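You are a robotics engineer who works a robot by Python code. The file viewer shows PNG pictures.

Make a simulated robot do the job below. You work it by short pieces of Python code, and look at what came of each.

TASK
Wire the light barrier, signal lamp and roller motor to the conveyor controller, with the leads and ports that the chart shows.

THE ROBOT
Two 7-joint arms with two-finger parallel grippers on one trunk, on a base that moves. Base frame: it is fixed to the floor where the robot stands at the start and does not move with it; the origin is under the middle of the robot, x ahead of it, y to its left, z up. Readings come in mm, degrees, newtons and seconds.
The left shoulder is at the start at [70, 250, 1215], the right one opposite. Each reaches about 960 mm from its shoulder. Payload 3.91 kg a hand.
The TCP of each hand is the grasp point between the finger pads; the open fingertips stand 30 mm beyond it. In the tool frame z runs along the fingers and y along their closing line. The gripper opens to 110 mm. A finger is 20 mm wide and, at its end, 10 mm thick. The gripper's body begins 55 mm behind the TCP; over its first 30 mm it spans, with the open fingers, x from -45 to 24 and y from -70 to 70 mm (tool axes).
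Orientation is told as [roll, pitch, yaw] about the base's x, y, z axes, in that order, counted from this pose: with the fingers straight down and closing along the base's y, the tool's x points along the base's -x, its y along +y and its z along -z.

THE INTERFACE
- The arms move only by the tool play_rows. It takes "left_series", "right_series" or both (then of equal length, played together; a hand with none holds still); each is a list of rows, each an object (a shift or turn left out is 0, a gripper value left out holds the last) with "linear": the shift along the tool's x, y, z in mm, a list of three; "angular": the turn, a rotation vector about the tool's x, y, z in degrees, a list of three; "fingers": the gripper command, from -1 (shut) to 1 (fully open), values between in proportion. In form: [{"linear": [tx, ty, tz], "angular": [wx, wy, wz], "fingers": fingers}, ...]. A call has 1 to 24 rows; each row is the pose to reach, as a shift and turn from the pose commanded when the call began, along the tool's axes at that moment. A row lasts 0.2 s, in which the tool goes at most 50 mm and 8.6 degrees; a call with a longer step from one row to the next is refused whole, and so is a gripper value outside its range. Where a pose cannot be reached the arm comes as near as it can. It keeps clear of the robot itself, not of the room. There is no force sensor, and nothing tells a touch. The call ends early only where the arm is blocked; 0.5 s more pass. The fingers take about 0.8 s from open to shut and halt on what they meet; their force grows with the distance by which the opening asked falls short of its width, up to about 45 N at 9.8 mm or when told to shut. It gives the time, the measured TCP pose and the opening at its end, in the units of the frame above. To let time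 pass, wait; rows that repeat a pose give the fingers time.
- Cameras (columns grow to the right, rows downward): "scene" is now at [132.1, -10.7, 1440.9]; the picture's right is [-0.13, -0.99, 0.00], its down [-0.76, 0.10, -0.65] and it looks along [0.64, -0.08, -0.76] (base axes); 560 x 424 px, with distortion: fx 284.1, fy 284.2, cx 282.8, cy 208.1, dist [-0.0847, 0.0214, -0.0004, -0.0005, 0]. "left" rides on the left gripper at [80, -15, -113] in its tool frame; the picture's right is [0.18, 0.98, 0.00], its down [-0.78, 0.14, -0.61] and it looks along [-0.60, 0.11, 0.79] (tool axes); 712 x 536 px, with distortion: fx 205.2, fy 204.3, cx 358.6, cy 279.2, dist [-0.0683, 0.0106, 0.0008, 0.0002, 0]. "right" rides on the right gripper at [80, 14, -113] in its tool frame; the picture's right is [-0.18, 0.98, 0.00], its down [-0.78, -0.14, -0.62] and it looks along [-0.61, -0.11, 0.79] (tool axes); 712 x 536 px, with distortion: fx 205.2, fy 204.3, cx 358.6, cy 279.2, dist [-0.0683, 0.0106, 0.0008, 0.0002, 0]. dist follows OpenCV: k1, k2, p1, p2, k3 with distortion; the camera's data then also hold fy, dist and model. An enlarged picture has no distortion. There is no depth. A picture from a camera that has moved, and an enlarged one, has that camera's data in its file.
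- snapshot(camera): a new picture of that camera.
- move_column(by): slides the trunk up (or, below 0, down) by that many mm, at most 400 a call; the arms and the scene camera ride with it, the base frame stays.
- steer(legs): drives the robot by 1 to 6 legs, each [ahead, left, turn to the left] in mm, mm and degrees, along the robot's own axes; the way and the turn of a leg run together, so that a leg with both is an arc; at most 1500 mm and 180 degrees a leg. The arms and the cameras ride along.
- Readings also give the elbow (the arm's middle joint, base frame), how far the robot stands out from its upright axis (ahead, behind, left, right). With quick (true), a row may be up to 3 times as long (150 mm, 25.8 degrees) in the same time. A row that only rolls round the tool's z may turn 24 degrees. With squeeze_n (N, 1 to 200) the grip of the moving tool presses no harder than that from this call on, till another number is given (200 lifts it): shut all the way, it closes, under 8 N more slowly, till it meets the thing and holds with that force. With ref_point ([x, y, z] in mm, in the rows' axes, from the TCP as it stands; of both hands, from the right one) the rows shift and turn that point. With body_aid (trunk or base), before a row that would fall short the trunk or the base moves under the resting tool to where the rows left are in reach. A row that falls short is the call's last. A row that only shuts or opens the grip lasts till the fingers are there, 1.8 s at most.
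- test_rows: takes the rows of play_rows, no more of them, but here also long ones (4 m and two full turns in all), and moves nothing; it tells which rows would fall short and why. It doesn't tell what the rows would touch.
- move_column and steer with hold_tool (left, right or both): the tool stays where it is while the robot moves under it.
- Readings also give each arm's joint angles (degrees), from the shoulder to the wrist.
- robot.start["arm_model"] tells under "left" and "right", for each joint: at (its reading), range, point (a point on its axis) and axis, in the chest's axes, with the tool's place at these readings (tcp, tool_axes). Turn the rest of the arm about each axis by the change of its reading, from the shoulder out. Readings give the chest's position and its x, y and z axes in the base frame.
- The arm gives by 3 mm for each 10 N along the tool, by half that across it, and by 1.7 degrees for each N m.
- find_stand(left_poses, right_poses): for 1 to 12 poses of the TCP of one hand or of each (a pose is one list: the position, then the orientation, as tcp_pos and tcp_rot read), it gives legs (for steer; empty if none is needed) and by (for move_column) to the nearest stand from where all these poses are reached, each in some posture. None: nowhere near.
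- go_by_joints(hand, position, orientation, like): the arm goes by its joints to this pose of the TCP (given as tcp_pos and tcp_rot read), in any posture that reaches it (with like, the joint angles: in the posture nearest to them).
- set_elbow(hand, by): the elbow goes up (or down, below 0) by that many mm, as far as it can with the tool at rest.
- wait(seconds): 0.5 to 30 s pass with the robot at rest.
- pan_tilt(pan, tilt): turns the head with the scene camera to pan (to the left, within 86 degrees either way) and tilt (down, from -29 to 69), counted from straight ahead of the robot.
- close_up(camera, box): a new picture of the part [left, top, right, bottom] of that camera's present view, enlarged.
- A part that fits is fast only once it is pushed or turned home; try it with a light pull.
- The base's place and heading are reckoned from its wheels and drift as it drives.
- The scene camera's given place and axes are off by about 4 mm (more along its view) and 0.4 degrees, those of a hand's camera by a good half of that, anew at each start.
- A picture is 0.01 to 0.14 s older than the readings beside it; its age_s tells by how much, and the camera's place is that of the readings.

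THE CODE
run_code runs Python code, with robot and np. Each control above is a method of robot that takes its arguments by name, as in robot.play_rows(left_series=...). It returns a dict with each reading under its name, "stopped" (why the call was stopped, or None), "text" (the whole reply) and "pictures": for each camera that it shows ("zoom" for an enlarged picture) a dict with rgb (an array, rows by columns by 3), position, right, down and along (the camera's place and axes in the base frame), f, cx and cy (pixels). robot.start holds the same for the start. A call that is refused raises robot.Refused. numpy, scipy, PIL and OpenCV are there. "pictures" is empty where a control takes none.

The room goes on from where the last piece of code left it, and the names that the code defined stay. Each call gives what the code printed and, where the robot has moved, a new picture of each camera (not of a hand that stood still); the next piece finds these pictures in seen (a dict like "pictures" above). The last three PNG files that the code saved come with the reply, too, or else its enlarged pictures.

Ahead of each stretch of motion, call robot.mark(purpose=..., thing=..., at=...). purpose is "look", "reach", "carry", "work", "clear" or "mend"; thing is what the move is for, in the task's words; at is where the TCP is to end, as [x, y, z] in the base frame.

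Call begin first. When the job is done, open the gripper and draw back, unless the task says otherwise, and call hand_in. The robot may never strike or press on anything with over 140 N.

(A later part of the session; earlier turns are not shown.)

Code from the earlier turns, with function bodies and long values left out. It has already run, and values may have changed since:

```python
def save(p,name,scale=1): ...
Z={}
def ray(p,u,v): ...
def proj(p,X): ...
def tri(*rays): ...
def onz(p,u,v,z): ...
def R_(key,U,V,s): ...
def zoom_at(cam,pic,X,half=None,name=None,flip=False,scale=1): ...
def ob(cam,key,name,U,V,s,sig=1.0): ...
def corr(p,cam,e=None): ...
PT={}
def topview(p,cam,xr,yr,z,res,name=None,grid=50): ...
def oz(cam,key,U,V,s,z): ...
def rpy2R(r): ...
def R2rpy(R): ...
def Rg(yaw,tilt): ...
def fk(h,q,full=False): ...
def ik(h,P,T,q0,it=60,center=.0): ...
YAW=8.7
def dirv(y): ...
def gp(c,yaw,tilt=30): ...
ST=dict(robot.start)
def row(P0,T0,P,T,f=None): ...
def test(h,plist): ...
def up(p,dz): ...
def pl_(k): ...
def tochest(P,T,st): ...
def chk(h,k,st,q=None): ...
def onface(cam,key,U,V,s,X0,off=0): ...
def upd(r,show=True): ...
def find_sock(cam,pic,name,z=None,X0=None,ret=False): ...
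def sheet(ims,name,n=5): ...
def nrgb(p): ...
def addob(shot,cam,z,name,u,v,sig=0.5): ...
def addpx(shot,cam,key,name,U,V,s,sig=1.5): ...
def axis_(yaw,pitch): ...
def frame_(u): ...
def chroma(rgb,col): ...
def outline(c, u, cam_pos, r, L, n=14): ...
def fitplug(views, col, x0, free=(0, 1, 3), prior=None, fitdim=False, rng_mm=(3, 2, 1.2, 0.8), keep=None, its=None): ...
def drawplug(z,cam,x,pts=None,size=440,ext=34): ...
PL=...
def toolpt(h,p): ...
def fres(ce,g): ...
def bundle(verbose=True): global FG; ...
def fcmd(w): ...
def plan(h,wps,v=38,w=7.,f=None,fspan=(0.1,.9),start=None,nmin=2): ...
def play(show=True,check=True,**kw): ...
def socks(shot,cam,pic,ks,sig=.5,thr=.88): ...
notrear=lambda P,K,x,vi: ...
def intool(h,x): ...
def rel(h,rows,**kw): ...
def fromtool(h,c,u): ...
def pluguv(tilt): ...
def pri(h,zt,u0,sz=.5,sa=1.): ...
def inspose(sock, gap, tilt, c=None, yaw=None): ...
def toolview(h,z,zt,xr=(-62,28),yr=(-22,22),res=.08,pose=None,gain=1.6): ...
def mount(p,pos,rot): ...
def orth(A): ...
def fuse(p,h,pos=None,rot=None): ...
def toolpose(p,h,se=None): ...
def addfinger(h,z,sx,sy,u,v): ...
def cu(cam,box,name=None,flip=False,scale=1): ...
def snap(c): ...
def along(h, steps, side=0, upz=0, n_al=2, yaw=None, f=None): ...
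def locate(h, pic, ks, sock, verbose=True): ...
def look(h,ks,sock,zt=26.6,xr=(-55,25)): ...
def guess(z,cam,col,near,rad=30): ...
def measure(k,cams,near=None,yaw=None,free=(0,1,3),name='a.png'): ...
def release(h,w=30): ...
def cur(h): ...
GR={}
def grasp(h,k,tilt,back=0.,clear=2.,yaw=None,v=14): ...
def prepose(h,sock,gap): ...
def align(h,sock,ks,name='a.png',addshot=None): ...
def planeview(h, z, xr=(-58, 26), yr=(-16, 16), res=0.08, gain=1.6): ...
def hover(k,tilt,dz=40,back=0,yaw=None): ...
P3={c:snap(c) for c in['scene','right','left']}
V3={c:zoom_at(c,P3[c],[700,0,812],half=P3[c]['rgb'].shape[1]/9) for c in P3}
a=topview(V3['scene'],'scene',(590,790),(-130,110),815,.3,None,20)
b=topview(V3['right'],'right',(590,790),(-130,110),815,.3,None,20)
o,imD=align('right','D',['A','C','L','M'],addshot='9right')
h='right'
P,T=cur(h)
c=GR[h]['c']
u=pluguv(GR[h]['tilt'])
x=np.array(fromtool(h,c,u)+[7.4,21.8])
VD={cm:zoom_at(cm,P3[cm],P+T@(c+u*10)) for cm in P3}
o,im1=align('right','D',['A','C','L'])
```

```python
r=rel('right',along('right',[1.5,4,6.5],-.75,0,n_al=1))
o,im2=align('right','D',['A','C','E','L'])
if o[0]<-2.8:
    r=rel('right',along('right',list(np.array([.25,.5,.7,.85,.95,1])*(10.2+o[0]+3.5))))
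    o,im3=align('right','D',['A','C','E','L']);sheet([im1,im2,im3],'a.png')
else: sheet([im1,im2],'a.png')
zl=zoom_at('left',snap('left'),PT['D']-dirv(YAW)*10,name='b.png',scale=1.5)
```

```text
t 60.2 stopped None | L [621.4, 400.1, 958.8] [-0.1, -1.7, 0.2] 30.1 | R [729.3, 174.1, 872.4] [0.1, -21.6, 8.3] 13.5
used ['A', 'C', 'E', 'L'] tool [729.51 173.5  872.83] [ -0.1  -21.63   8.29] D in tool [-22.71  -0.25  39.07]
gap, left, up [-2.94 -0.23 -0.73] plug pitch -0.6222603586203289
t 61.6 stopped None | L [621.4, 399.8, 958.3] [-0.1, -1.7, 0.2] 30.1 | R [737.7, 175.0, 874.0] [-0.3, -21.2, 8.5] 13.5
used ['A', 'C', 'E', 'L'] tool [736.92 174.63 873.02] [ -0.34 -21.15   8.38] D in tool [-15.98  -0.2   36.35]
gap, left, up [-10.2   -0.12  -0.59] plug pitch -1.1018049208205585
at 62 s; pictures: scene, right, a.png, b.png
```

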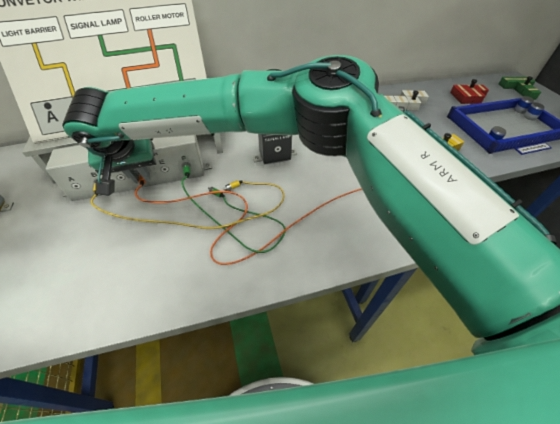

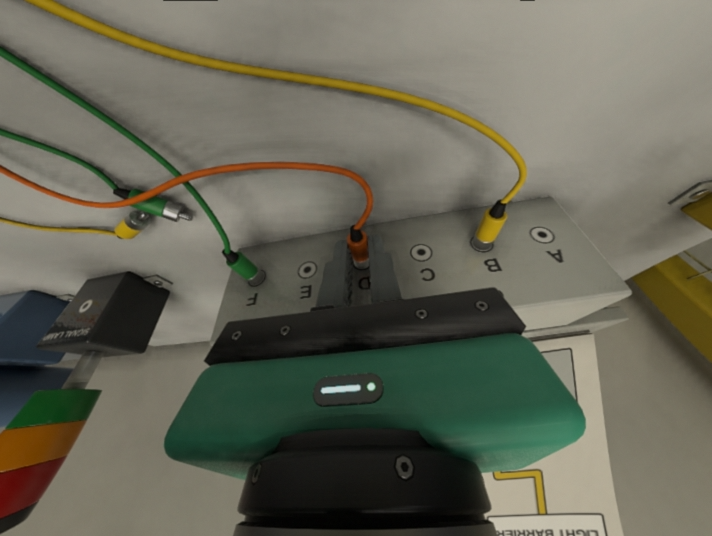

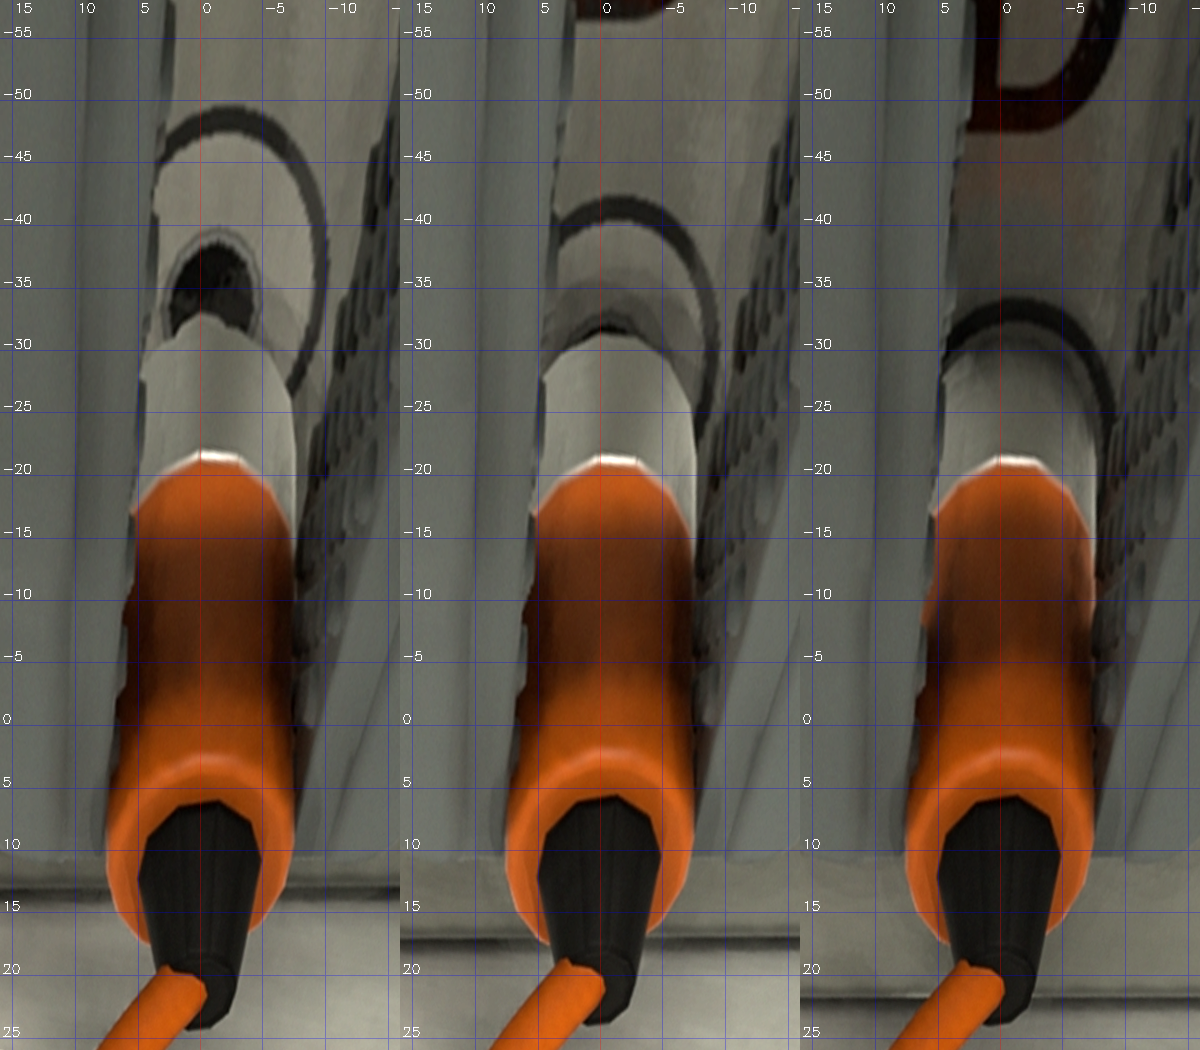

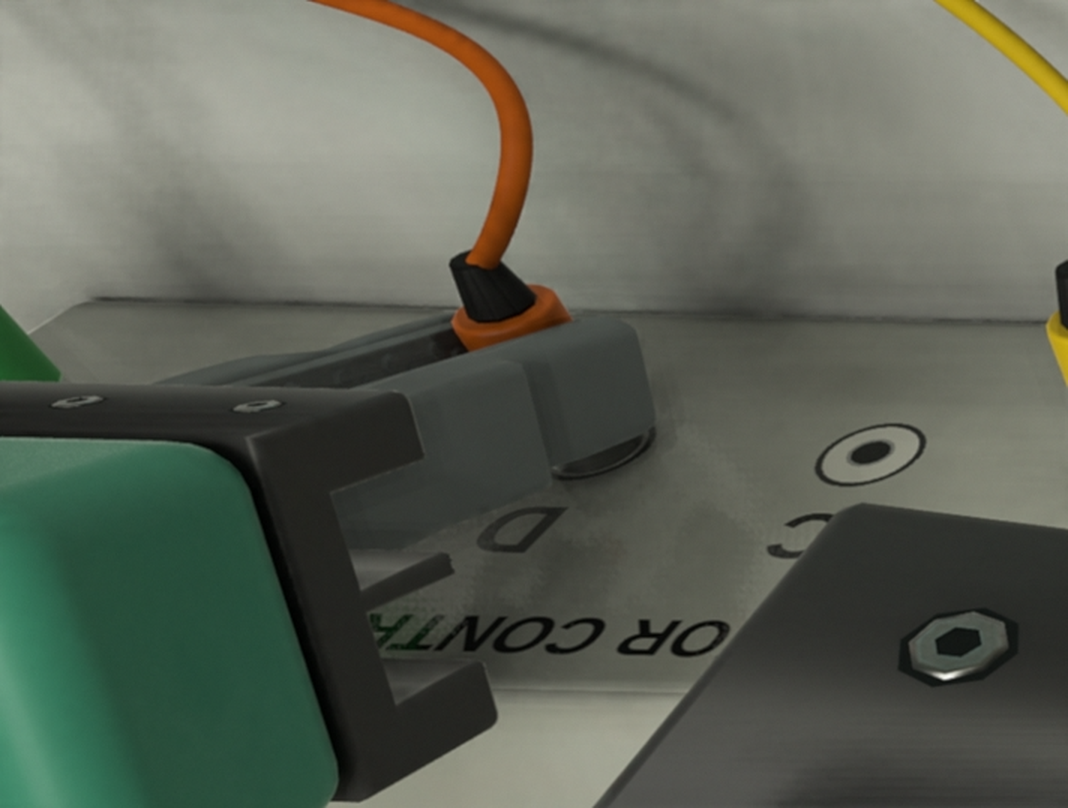

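```python
robot.mark(purpose='work',thing='light pull on the orange plug in port D',at=[736,174,872])
r=rel('right',along('right',[-2,-4,-5.7,-6.6]))
o,im4=align('right','D',['A','C','E','L']);sheet([im3,im4],'a.png')
Z['t']=cu('scene',[160,140,320,270]);topview(Z['t'],'scene',(520,830),(-220,130),807.6,.35,'b.png')
ims=measure('Y1',['scene','left'],free=(0,1,3));sheet(ims,'c.png')
```

```text
t 62.5 stopped None | L [622.5, 401.5, 957.6] [-0.1, -1.5, 0.1] 30.1 | R [736.1, 174.4, 872.0] [0.1, -22.2, 8.6] 13.5
used ['A', 'C', 'E', 'L'] tool [736.43 174.22 872.37] [ -0.13 -22.27   8.64] D in tool [-16.    -0.12  36.26]
gap, left, up [-10.2  -0.1  -0.7] plug pitch 0.024104976614212018
Y1 [739.0, -29.55, 807.6, 115.73, 0.0] 0.12 [40, 29]
at 63 s; pictures: scene, a.png, b.png, c.png
```

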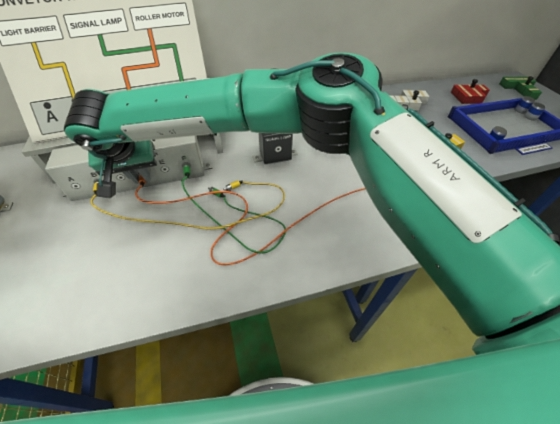

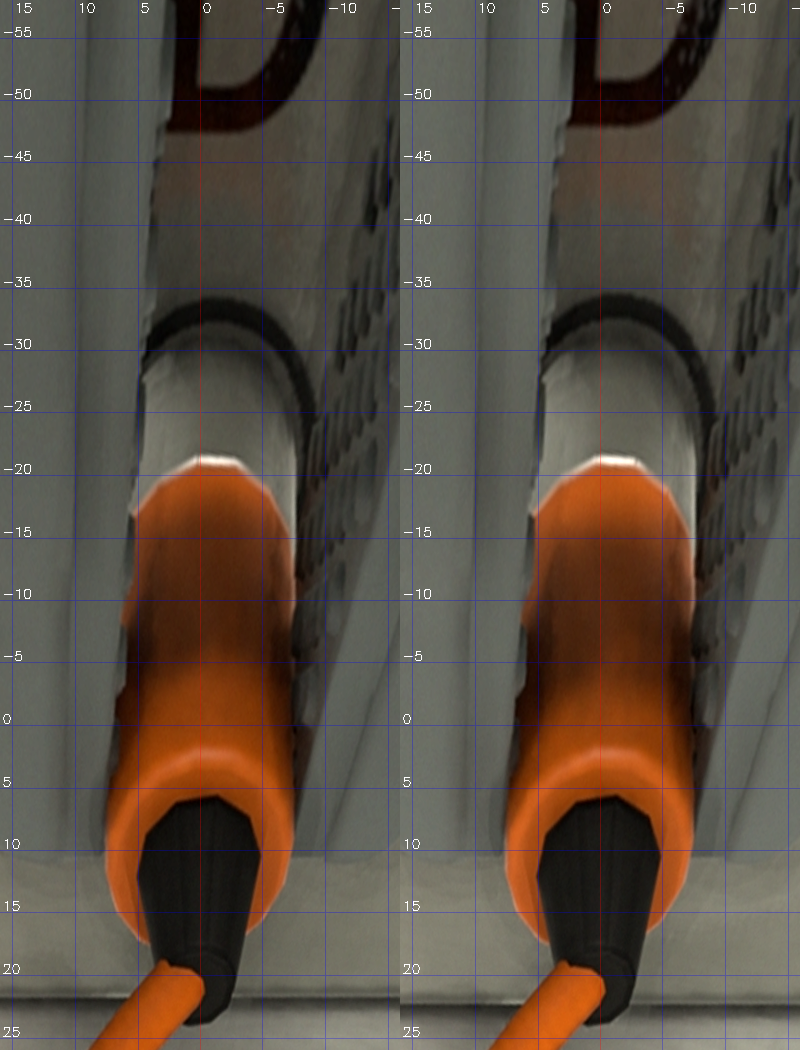

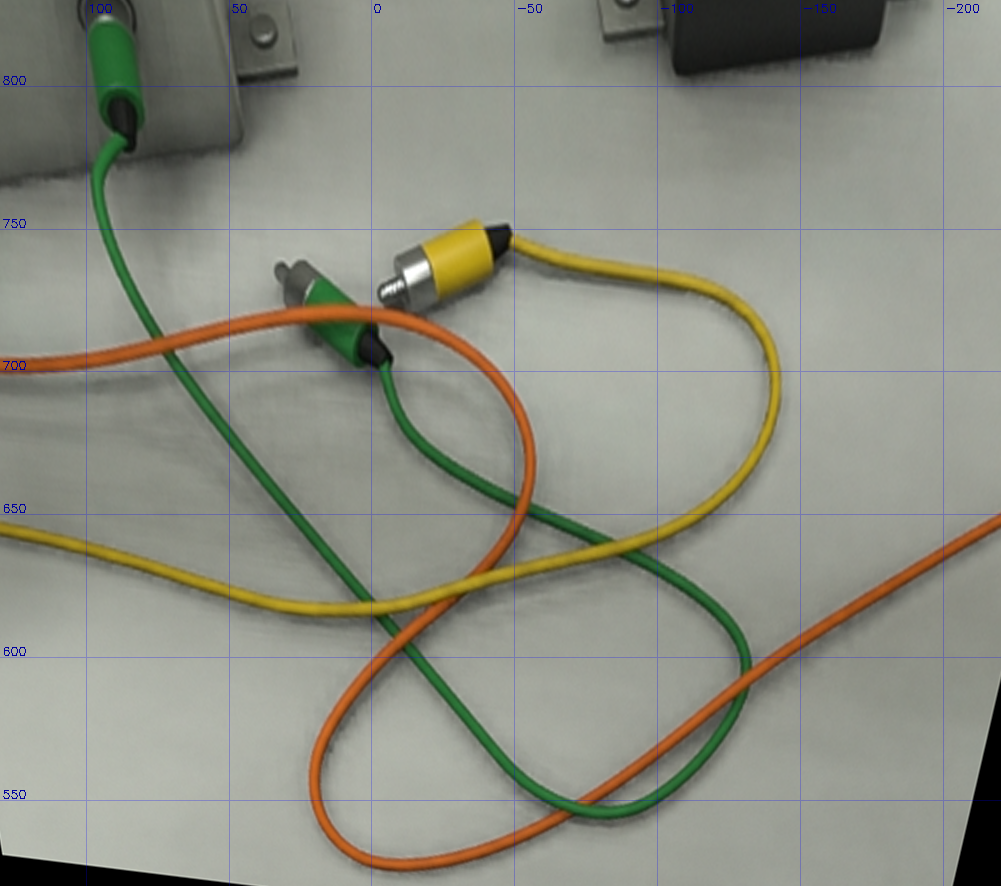

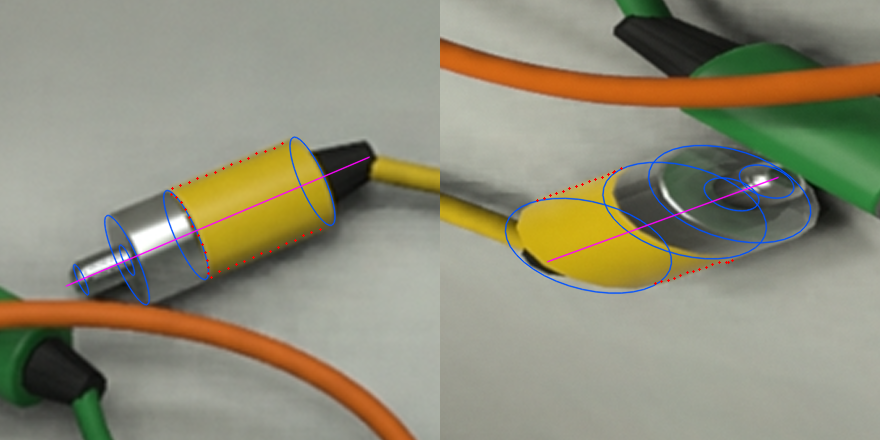

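```python
robot.mark(purpose='clear',thing='orange plug in port D',at=[720,170,905])
release('right')
robot.mark(purpose='reach',thing='other plug of the orange lead',at=[697,-390,834])
P,T=cur('right');hv=hover('O2',22,back=-4)
pp=plan('right',[(P+[-10,-1.5,30],T),(np.array([680,60,950.]),Rg(0,22)),(np.array([672,-250,950.]),Rg(-40,22)),(hv[0]+[-3,8,28],Rg(-59,22)),hv],v=42);print(len(pp))
r=play(right=pp)
ims=measure('O2',['right']);sheet(ims,'a.png');print(cur('right')[0],hv[0])
```

```text
t 63.3 stopped None | L [622.4, 399.5, 958.1] [-0.1, -1.6, 0.1] 30.1 | R [736.0, 176.3, 873.6] [0.0, -22.2, 8.6] 30.4
18
t 68.1 stopped None | L [622.4, 399.1, 958.4] [-0.1, -1.6, 0.1] 30.1 | R [699.7, -392.1, 871.6] [-0.1, -22.0, -60.1] 30.4
O2 [700.99, -396.63, 807.6, -60.72, 0.0] 0.04 [42]
[ 699.57 -391.67  871.3 ] [ 697.36 -390.04  873.66]
at 68 s; pictures: scene, right, a.png
```

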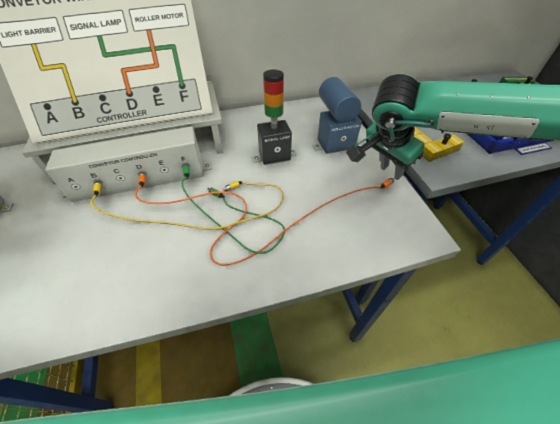

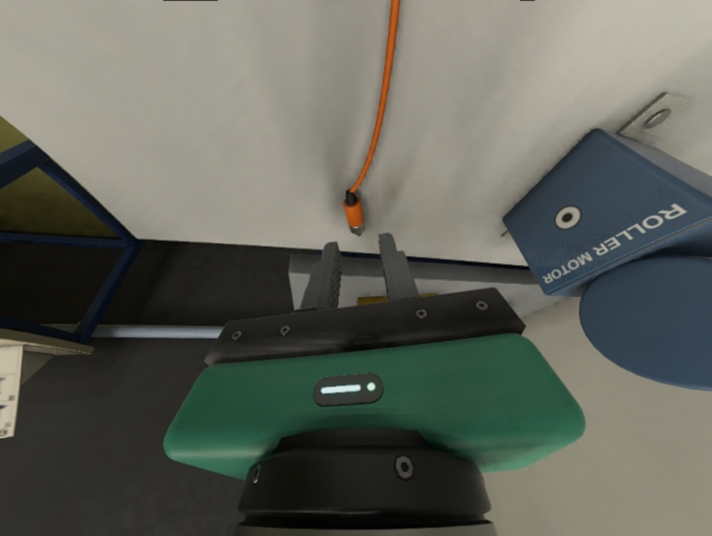

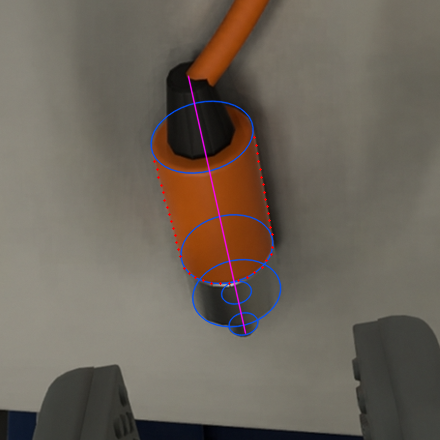

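```python
socks('10right','right',snap('right'),['M'],.8)
imO1=im1
g=grasp('right','O2',22,back=-3.5)
z=zoom_at('right',snap('right'),toolpt('right',[-5,0,27]));sheet([planeview('right',z),imD],'a.png');print(GR['right']['c'],GR['right']['tilt'])
socks('11right','right',snap('right'),['M'],.8);bundle()
```

```text
10right M [0.14, -0.26] 0.91 3.49 True
t 69.9 stopped None | L [622.4, 399.0, 958.4] [-0.1, -1.6, 0.1] 30.1 | R [698.4, -390.6, 832.6] [0.2, -21.7, -61.3] 13.5
target [ 697.56 -390.5   833.66] got [ 697.96 -390.27  832.28] [  0.04 -21.79 -61.25] plug in tool [ 2.62 -0.42 25.53]
[ 2.62  0.   25.53] 21.785670183870522
11right M [-0.46, 0.28] 0.92 3.46 True
rms 0.41 yaw 8.63 pitch 50.02 sdA [0.34 0.27 0.46] drift [-0.9, 0.91, -0.02] finger [ 9.72  0.88 29.83]
scene [0.18, 0.53, 2.78, -0.02, 0.18, -0.43] sd [0.95, 1.93, 0.62, 0.15, 0.08, 0.06]
left [1.8, 0.83, -1.25, -0.18, -0.23, 0.2] sd [0.18, 0.39, 0.41, 0.1, 0.05, 0.05]
right [-1.66, 0.25, 1.12, -0.17, 0.19, 0.11] sd [0.2, 0.37, 0.4, 0.08, 0.05, 0.04]
{'A': [742.2, 326.7, 844.8], 'B': [749.7, 277.2, 844.8], 'C': [757.2, 227.8, 844.8], 'D': [764.7, 178.3, 844.8], 'E': [772.2, 128.9, 844.8], 'F': [779.7, 79.4, 844.8], 'L': [813.8, -142.9, 844.7], 'LB': [706.6, 559.3, 845.0], 'M': [841.0, -320.8, 844.5]}
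at 70 s; pictures: scene, right, a.png
```

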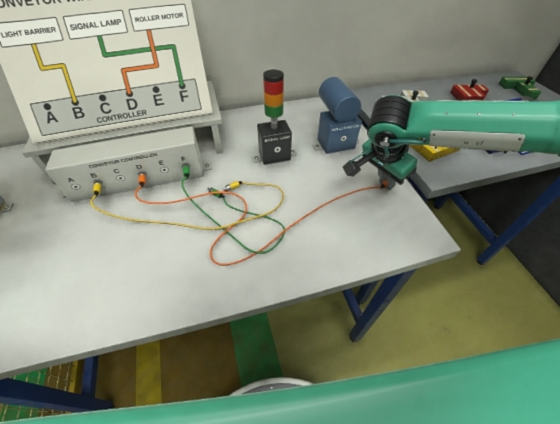

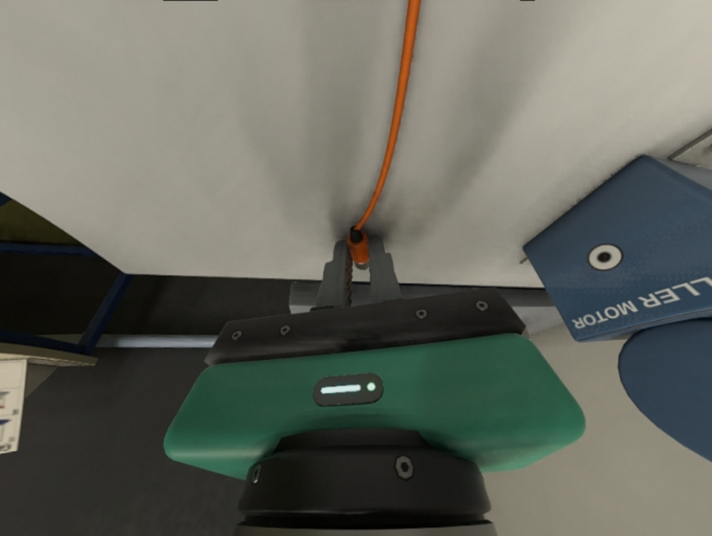

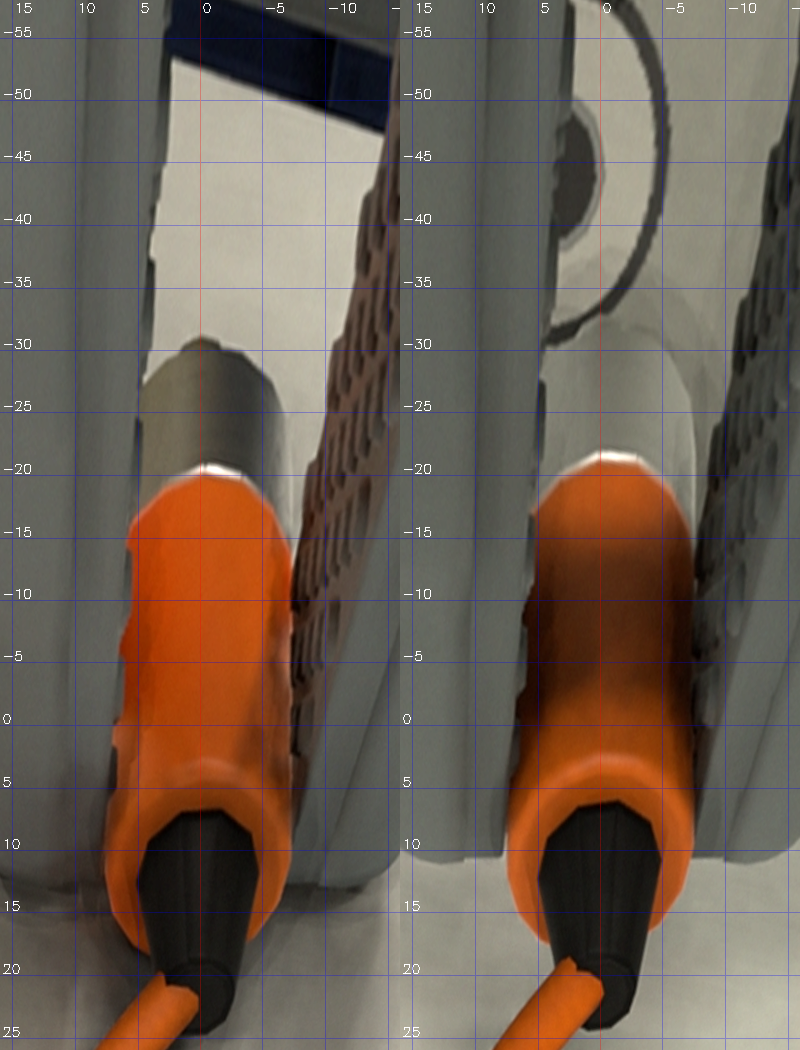

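```python
robot.mark(purpose='carry',thing='other plug of the orange lead to the roller motor',at=[813,-325,870])
ZA=807.2
GR['right']['c']=np.array([2.9,0,26.1]);tl=GR['right']['tilt']
pre=prepose('right','M',10);P,T=cur('right')
pp=plan('right',[(P+[2,3,26],Rg(-54,tl)),(np.array([745,-345,874.]),Rg(-8,tl)),(pre[0]-dirv(YAW)*14,Rg(YAW-1,tl)),pre],v=24);print(len(pp),pre[0])
r=play(right=pp)
o,imM=align('right','M',['M','L','E'],addshot='12right')
h='right';P,T=cur(h);c=GR[h]['c'];u=pluguv(GR[h]['tilt']);x=np.array(fromtool(h,c,u)+[7.4,21.8])
VD={cm:zoom_at(cm,snap(cm),P+T@(c+u*10)) for cm in['scene','right']}
sheet([drawplug(VD[cm],cm,x,size=700,ext=42) for cm in VD],'b.png')
```

```text
13 [ 793.41 -328.1   869.83]
t 73.0 stopped None | L [622.3, 399.0, 958.5] [-0.1, -1.6, 0.1] 30.1 | R [792.1, -328.0, 870.9] [0.0, -21.8, 8.7] 13.6
12right M [-1.58, 0.18] 0.69 4.03 False
12right L [0.34, 0.4] 0.92 3.46 True
E fail 1178 is not a number from 0 to 712
used ['L'] tool [ 791.65 -327.84  870.8 ] [ -0.05 -21.93   8.69] M in tool [-36.42  -0.53  43.1 ]
gap, left, up [11.73 -0.54 -1.16] plug pitch 0.14833468821095114
at 73 s; pictures: scene, right, a.png, b.png
```

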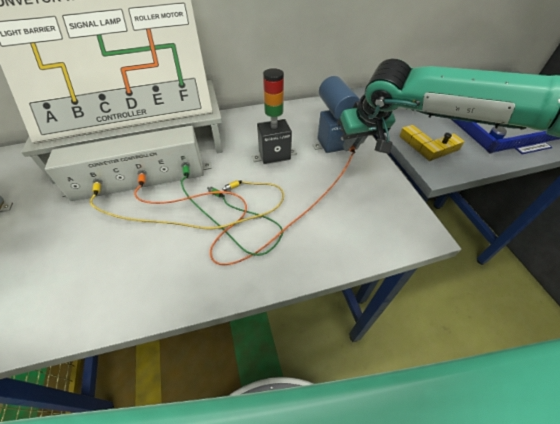

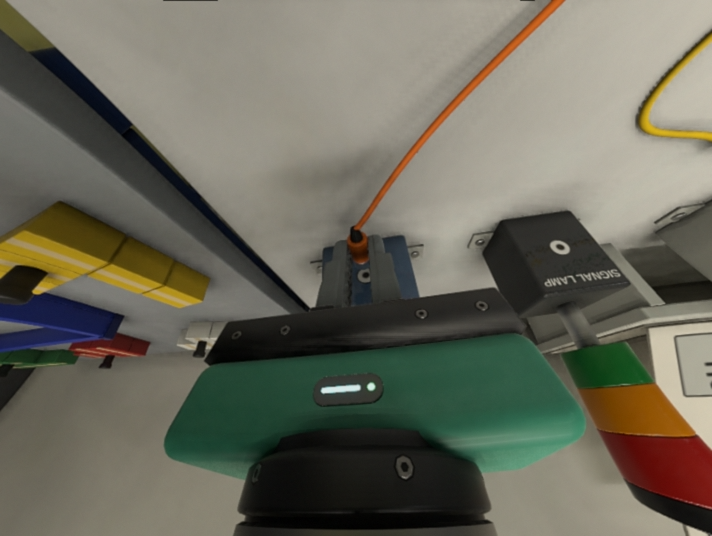

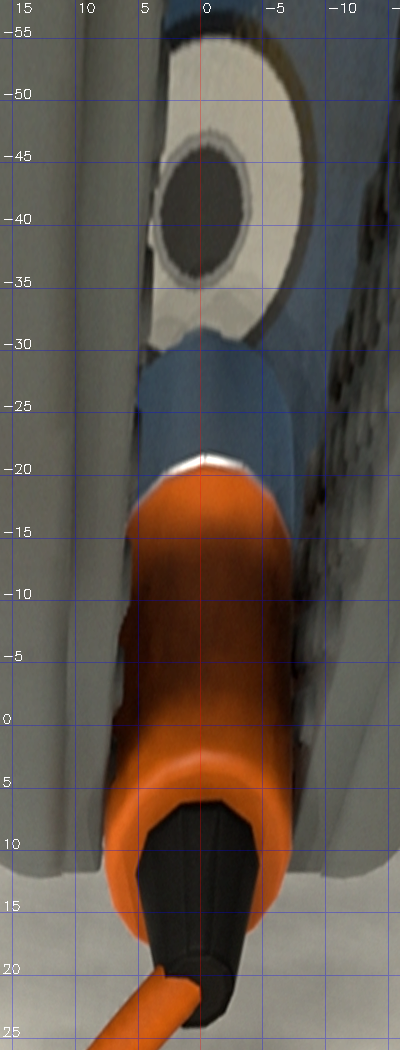

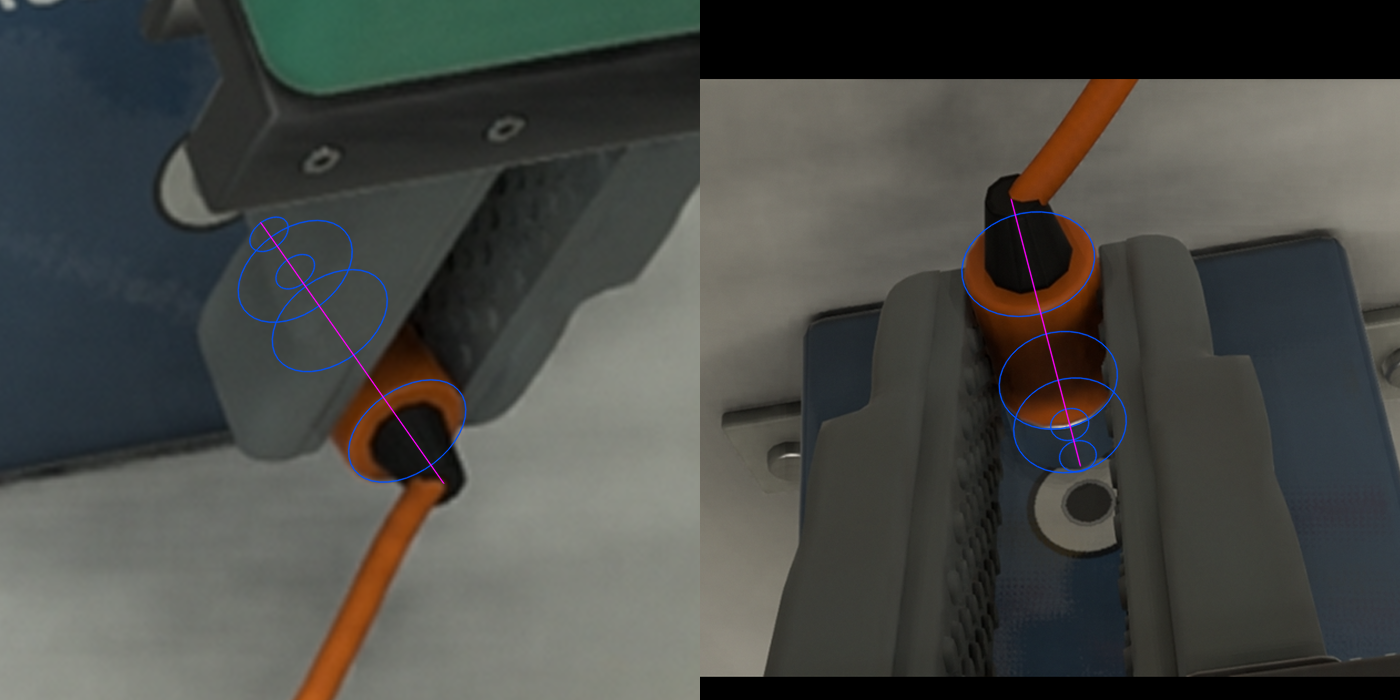

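```python
robot.mark(purpose='work',thing='push the orange plug into the roller motor',at=[813,-325,870])
r=rel('right',along('right',[3,6.5,9.3],-.15,-1.0,n_al=2))
o,im1=align('right','M',['L']);sheet([imO1,im1],'a.png')
```

```text
t 74.0 stopped None | L [622.3, 399.0, 958.5] [-0.1, -1.6, 0.1] 30.1 | R [800.3, -324.7, 869.6] [0.0, -21.8, 8.6] 13.9
used ['L'] tool [ 800.86 -325.15  869.27] [ -0.1  -21.92   8.6 ] M in tool [-28.19  -1.7   38.12]
gap, left, up [ 2.22 -1.71  0.39] plug pitch 0.13131896250330585
at 74 s; pictures: scene, right, a.png
```

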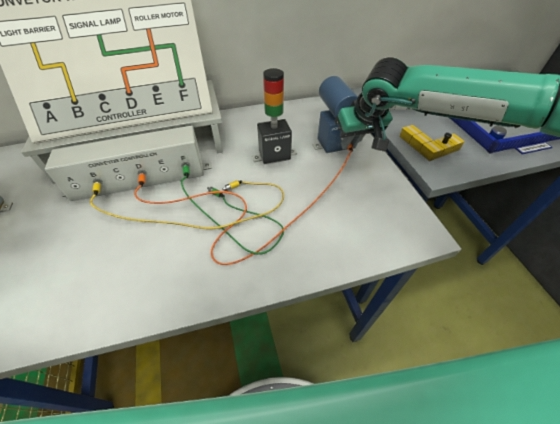

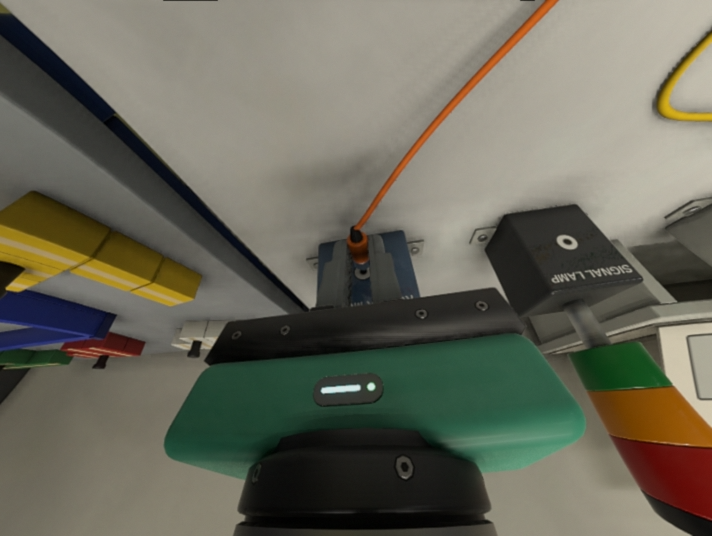

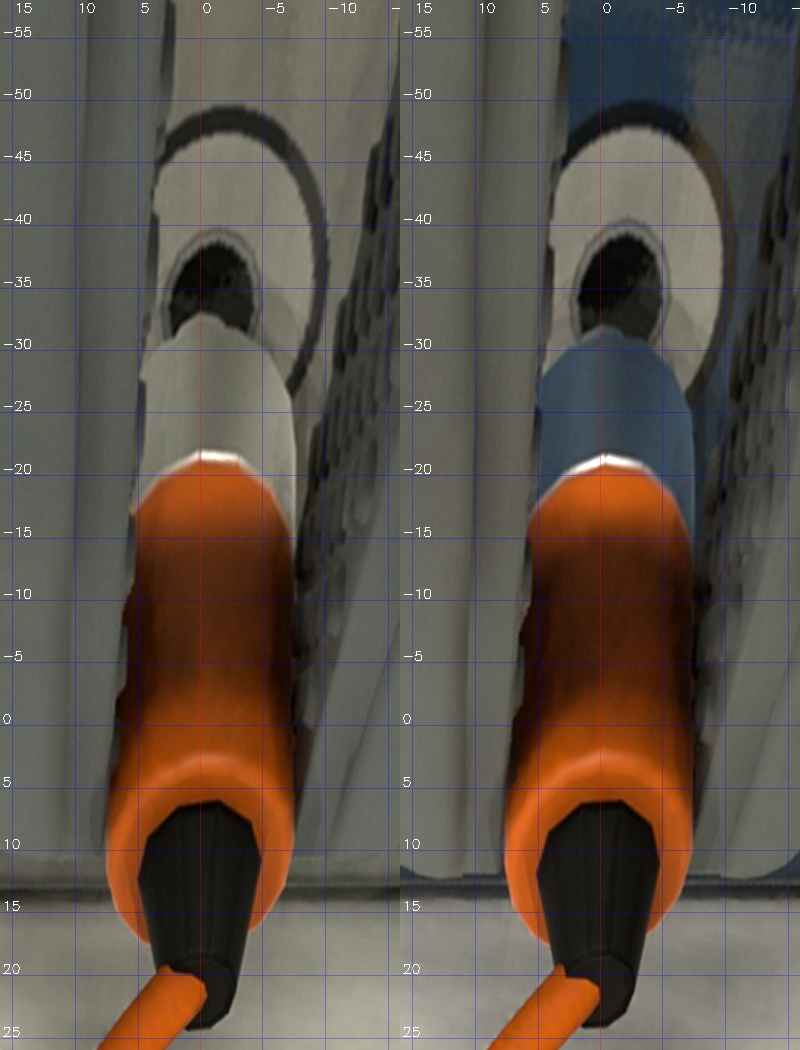

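```python
r=rel('right',along('right',[1,3.8,6.5],-1.4,0,n_al=1))
o,im2=align('right','M',['L'])
if o[0]<-2.8:
    push=10.2+o[0]+3.5
    r=rel('right',along('right',list(np.array([.25,.5,.7,.85,.95,1])*push)))
    o,im3=align('right','M',['L']);sheet([im1,im2,im3,im4],'a.png');print(push)
else: sheet([im1,im2],'a.png')
```

```text
t 75.1 stopped None | L [622.0, 399.2, 958.6] [-0.1, -1.6, 0.1] 30.1 | R [807.4, -325.1, 871.1] [0.1, -21.5, 8.7] 13.9
used ['L'] tool [ 807.04 -325.55  870.21] [ -0.04 -21.59   8.72] M in tool [-22.43  -0.5   36.6 ]
gap, left, up [-3.69 -0.5  -0.34] plug pitch -0.1931072734234467
t 76.4 stopped None | L [620.9, 400.7, 957.8] [-0.1, -1.6, 0.1] 30.1 | R [813.8, -323.7, 870.2] [0.0, -21.3, 8.7] 13.9
used ['L'] tool [ 814.25 -324.05  870.03] [ -0.03 -21.34   8.71] M in tool [-15.81  -0.89  33.66]
gap, left, up [-10.92  -0.89   0.01] plug pitch -0.44740494663528835
10.014886310182156
at 77 s; pictures: scene, right, a.png
```

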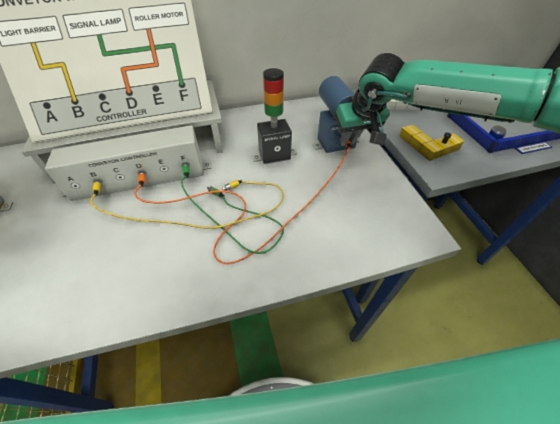

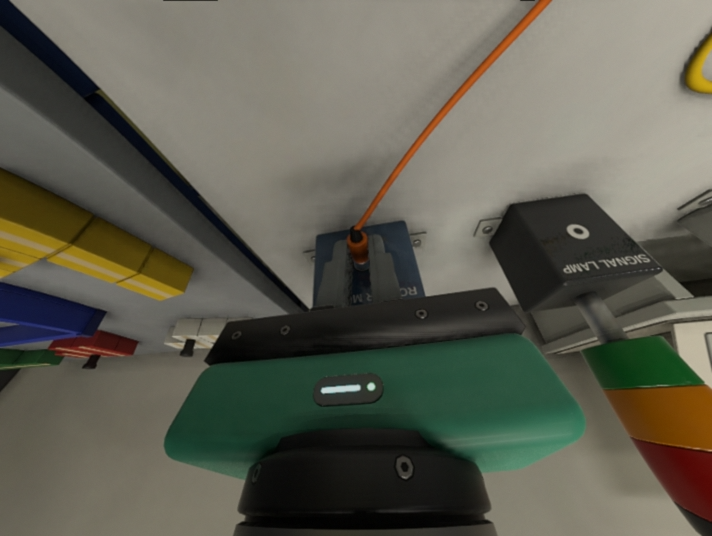

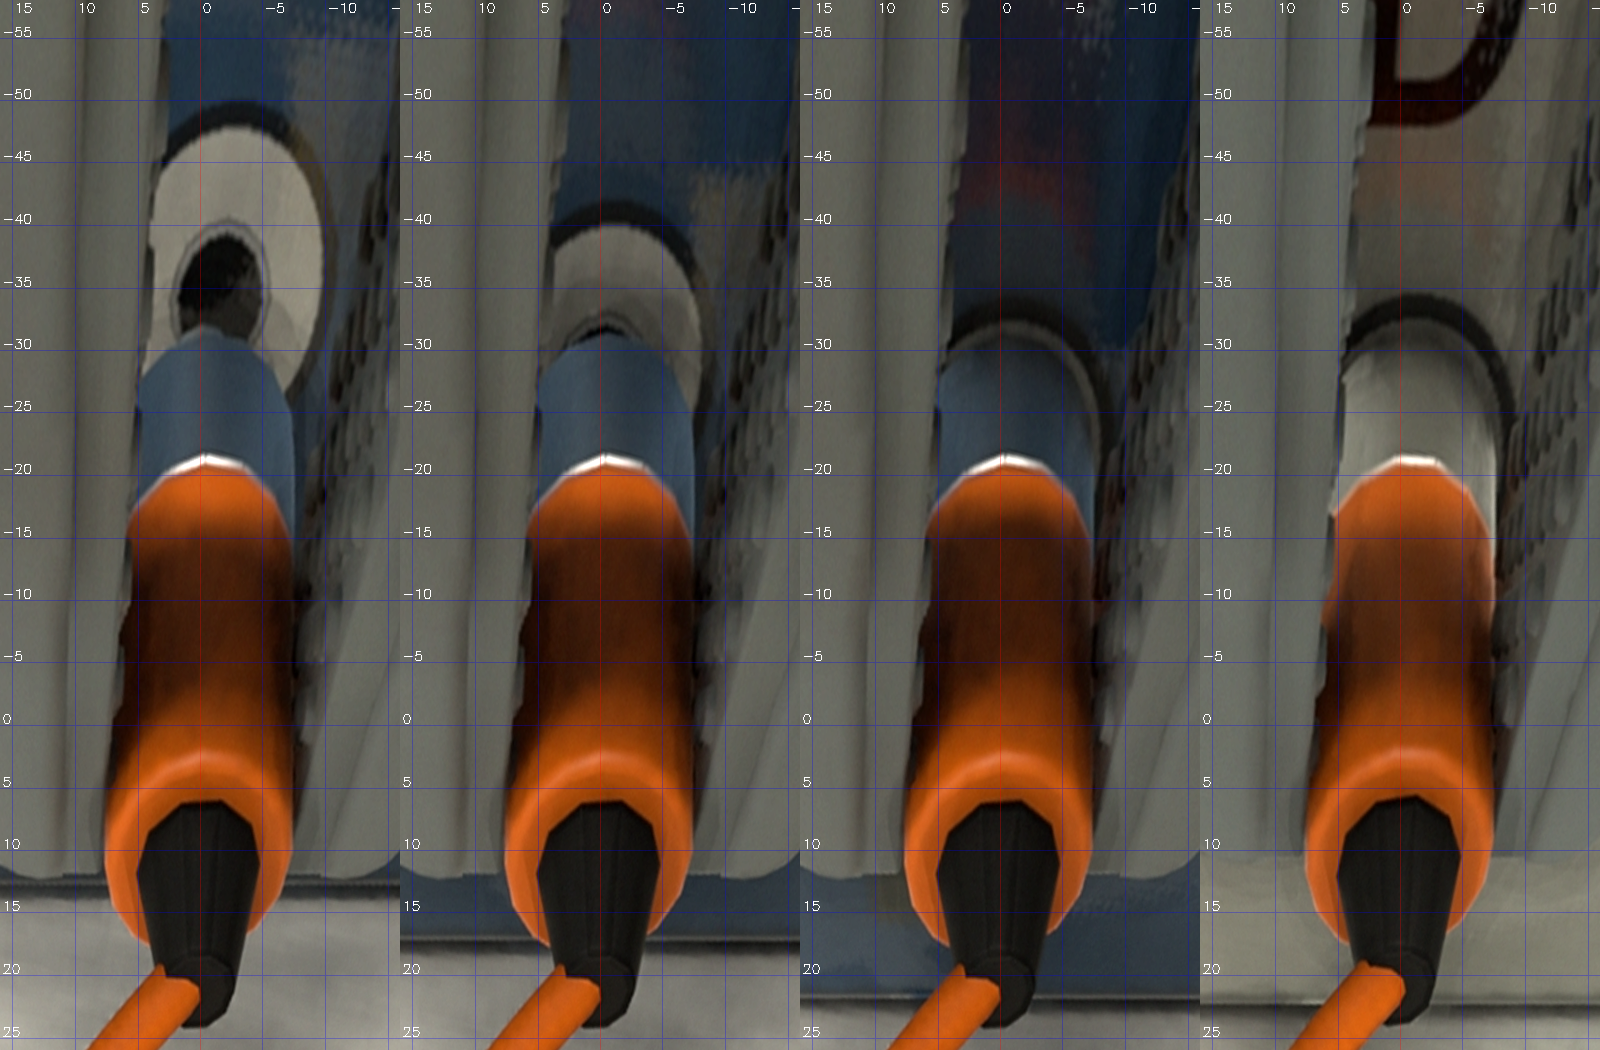

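```python
robot.mark(purpose='work',thing='light pull on the orange plug in the roller motor',at=[813,-325,870])
r=rel('right',along('right',[-1.8,-3.6,-5,-5.8]))
o,im5=align('right','M',['L']);sheet([im3,im5],'a.png')
Z['t']=cu('scene',[160,140,320,270]);topview(Z['t'],'scene',(520,830),(-220,130),807.6,.35,'b.png')
ims=measure('Y1',['scene','left'],free=(0,1,3));sheet(ims,'c.png')
```

```text
t 77.4 stopped None | L [620.9, 400.6, 957.8] [-0.1, -1.4, 0.1] 30.1 | R [813.5, -323.7, 869.7] [0.0, -22.2, 8.7] 13.9
used ['L'] tool [ 813.91 -324.33  869.88] [ -0.11 -22.17   8.74] M in tool [-15.72  -0.63  33.89]
gap, left, up [-10.92  -0.63  -0.4 ] plug pitch 0.38709747677747197
Y1 [738.72, -29.55, 807.2, 115.26, 0.0] 0.24 [41, 30]
at 77 s; pictures: scene, a.png, b.png, c.png
```

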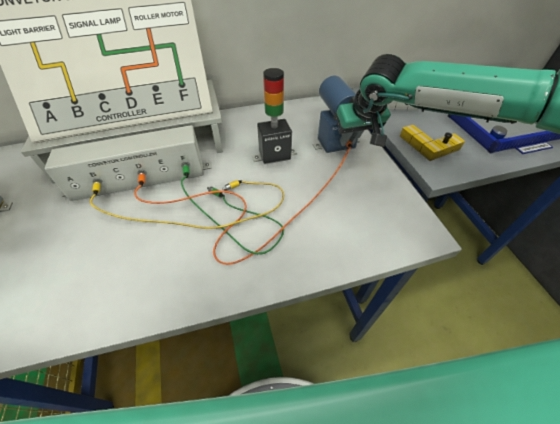

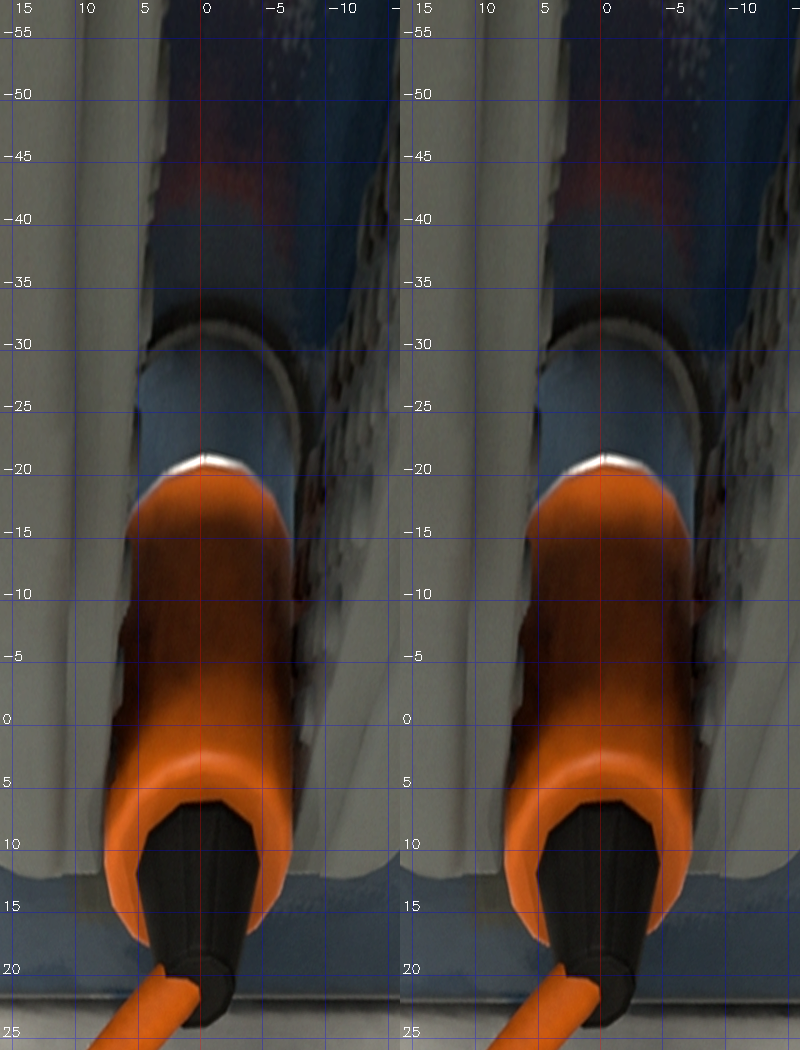

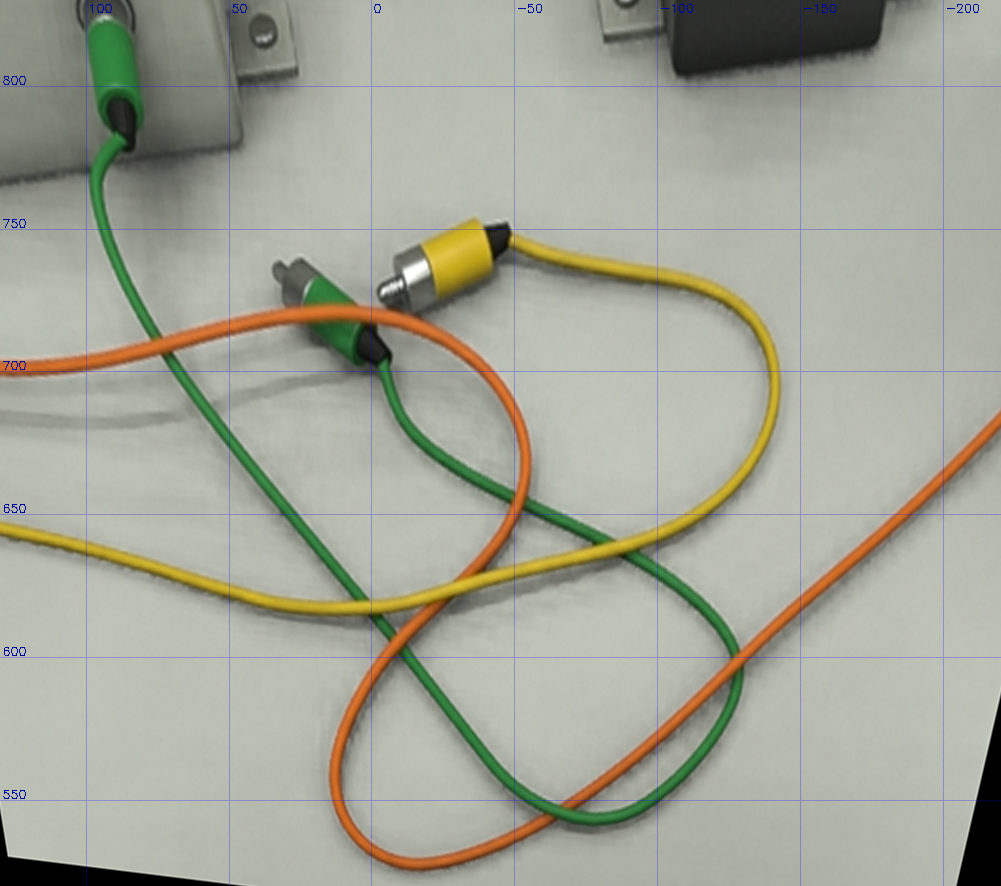

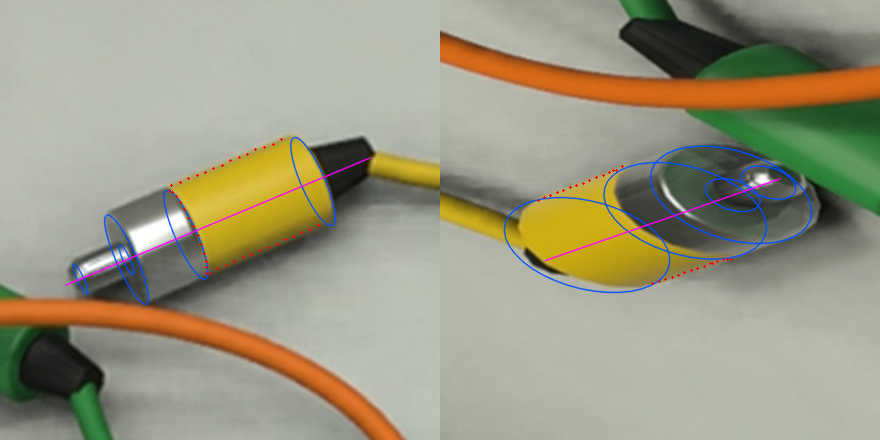

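```python
robot.mark(purpose='clear',thing='orange plug in the roller motor',at=[700,-385,940])
release('right')
P,T=cur('right')
r=play(right=plan('right',[(P+[-13,-2,28],T),(np.array([700,-385,945.]),Rg(25,22))],v=32))
robot.mark(purpose='reach',thing='other plug of the yellow lead',at=[742,-36,834])
hv=hover('Y1',18,back=-1,yaw=96);hv=(hv[0]+[2,0,0],hv[1])
pp=plan('left',[(np.array([672,170,965.]),Rg(42,8)),(np.array([722,-10,930.]),Rg(88,16)),hv],v=42,f=fcmd(32));print(len(pp),hv[0])
print(test('left',[p[:2] for p in pp]+[up(hv,-42)]))
r=play(left=pp)
if r:
    ims=measure('Y1',['left']);print(cur('left')[0],ST['left_joint angles'])
    zl=zoom_at('left',snap('left'),PL['Y1'][:3]);sheet(ims+[topview(zl,'left',(690,780),(-80,20),812,.2,None,10)],'a.png')
    zoom_at('right',snap('right'),[800,-150,950],half=150,name='b.png',flip=True)
```

```text
t 78.2 stopped None | L [620.6, 400.4, 958.0] [-0.1, -1.7, 0.1] 30.1 | R [811.9, -325.6, 869.2] [0.0, -22.2, 8.7] 29.7
t 80.0 stopped None | L [620.5, 400.1, 958.1] [-0.1, -1.5, 0.0] 30.1 | R [699.9, -385.0, 945.7] [0.0, -21.8, 25.2] 29.7
17 [741.5  -37.   873.32]
every row is in reach
t 84.6 stopped None | L [742.2, -36.3, 874.8] [-0.4, -18.0, 96.2] 31.7 | R [699.3, -386.9, 944.6] [0.1, -21.7, 25.1] 29.7
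Y1 [738.54, -27.62, 807.2, 115.84, 0.0] 0.02 [42]
[742.09 -36.64 875.02] [96.6, 10.8, -101.0, 79.1, -87.6, 98.7, -16.9]
at 85 s; pictures: scene, right, left, a.png, b.png
```

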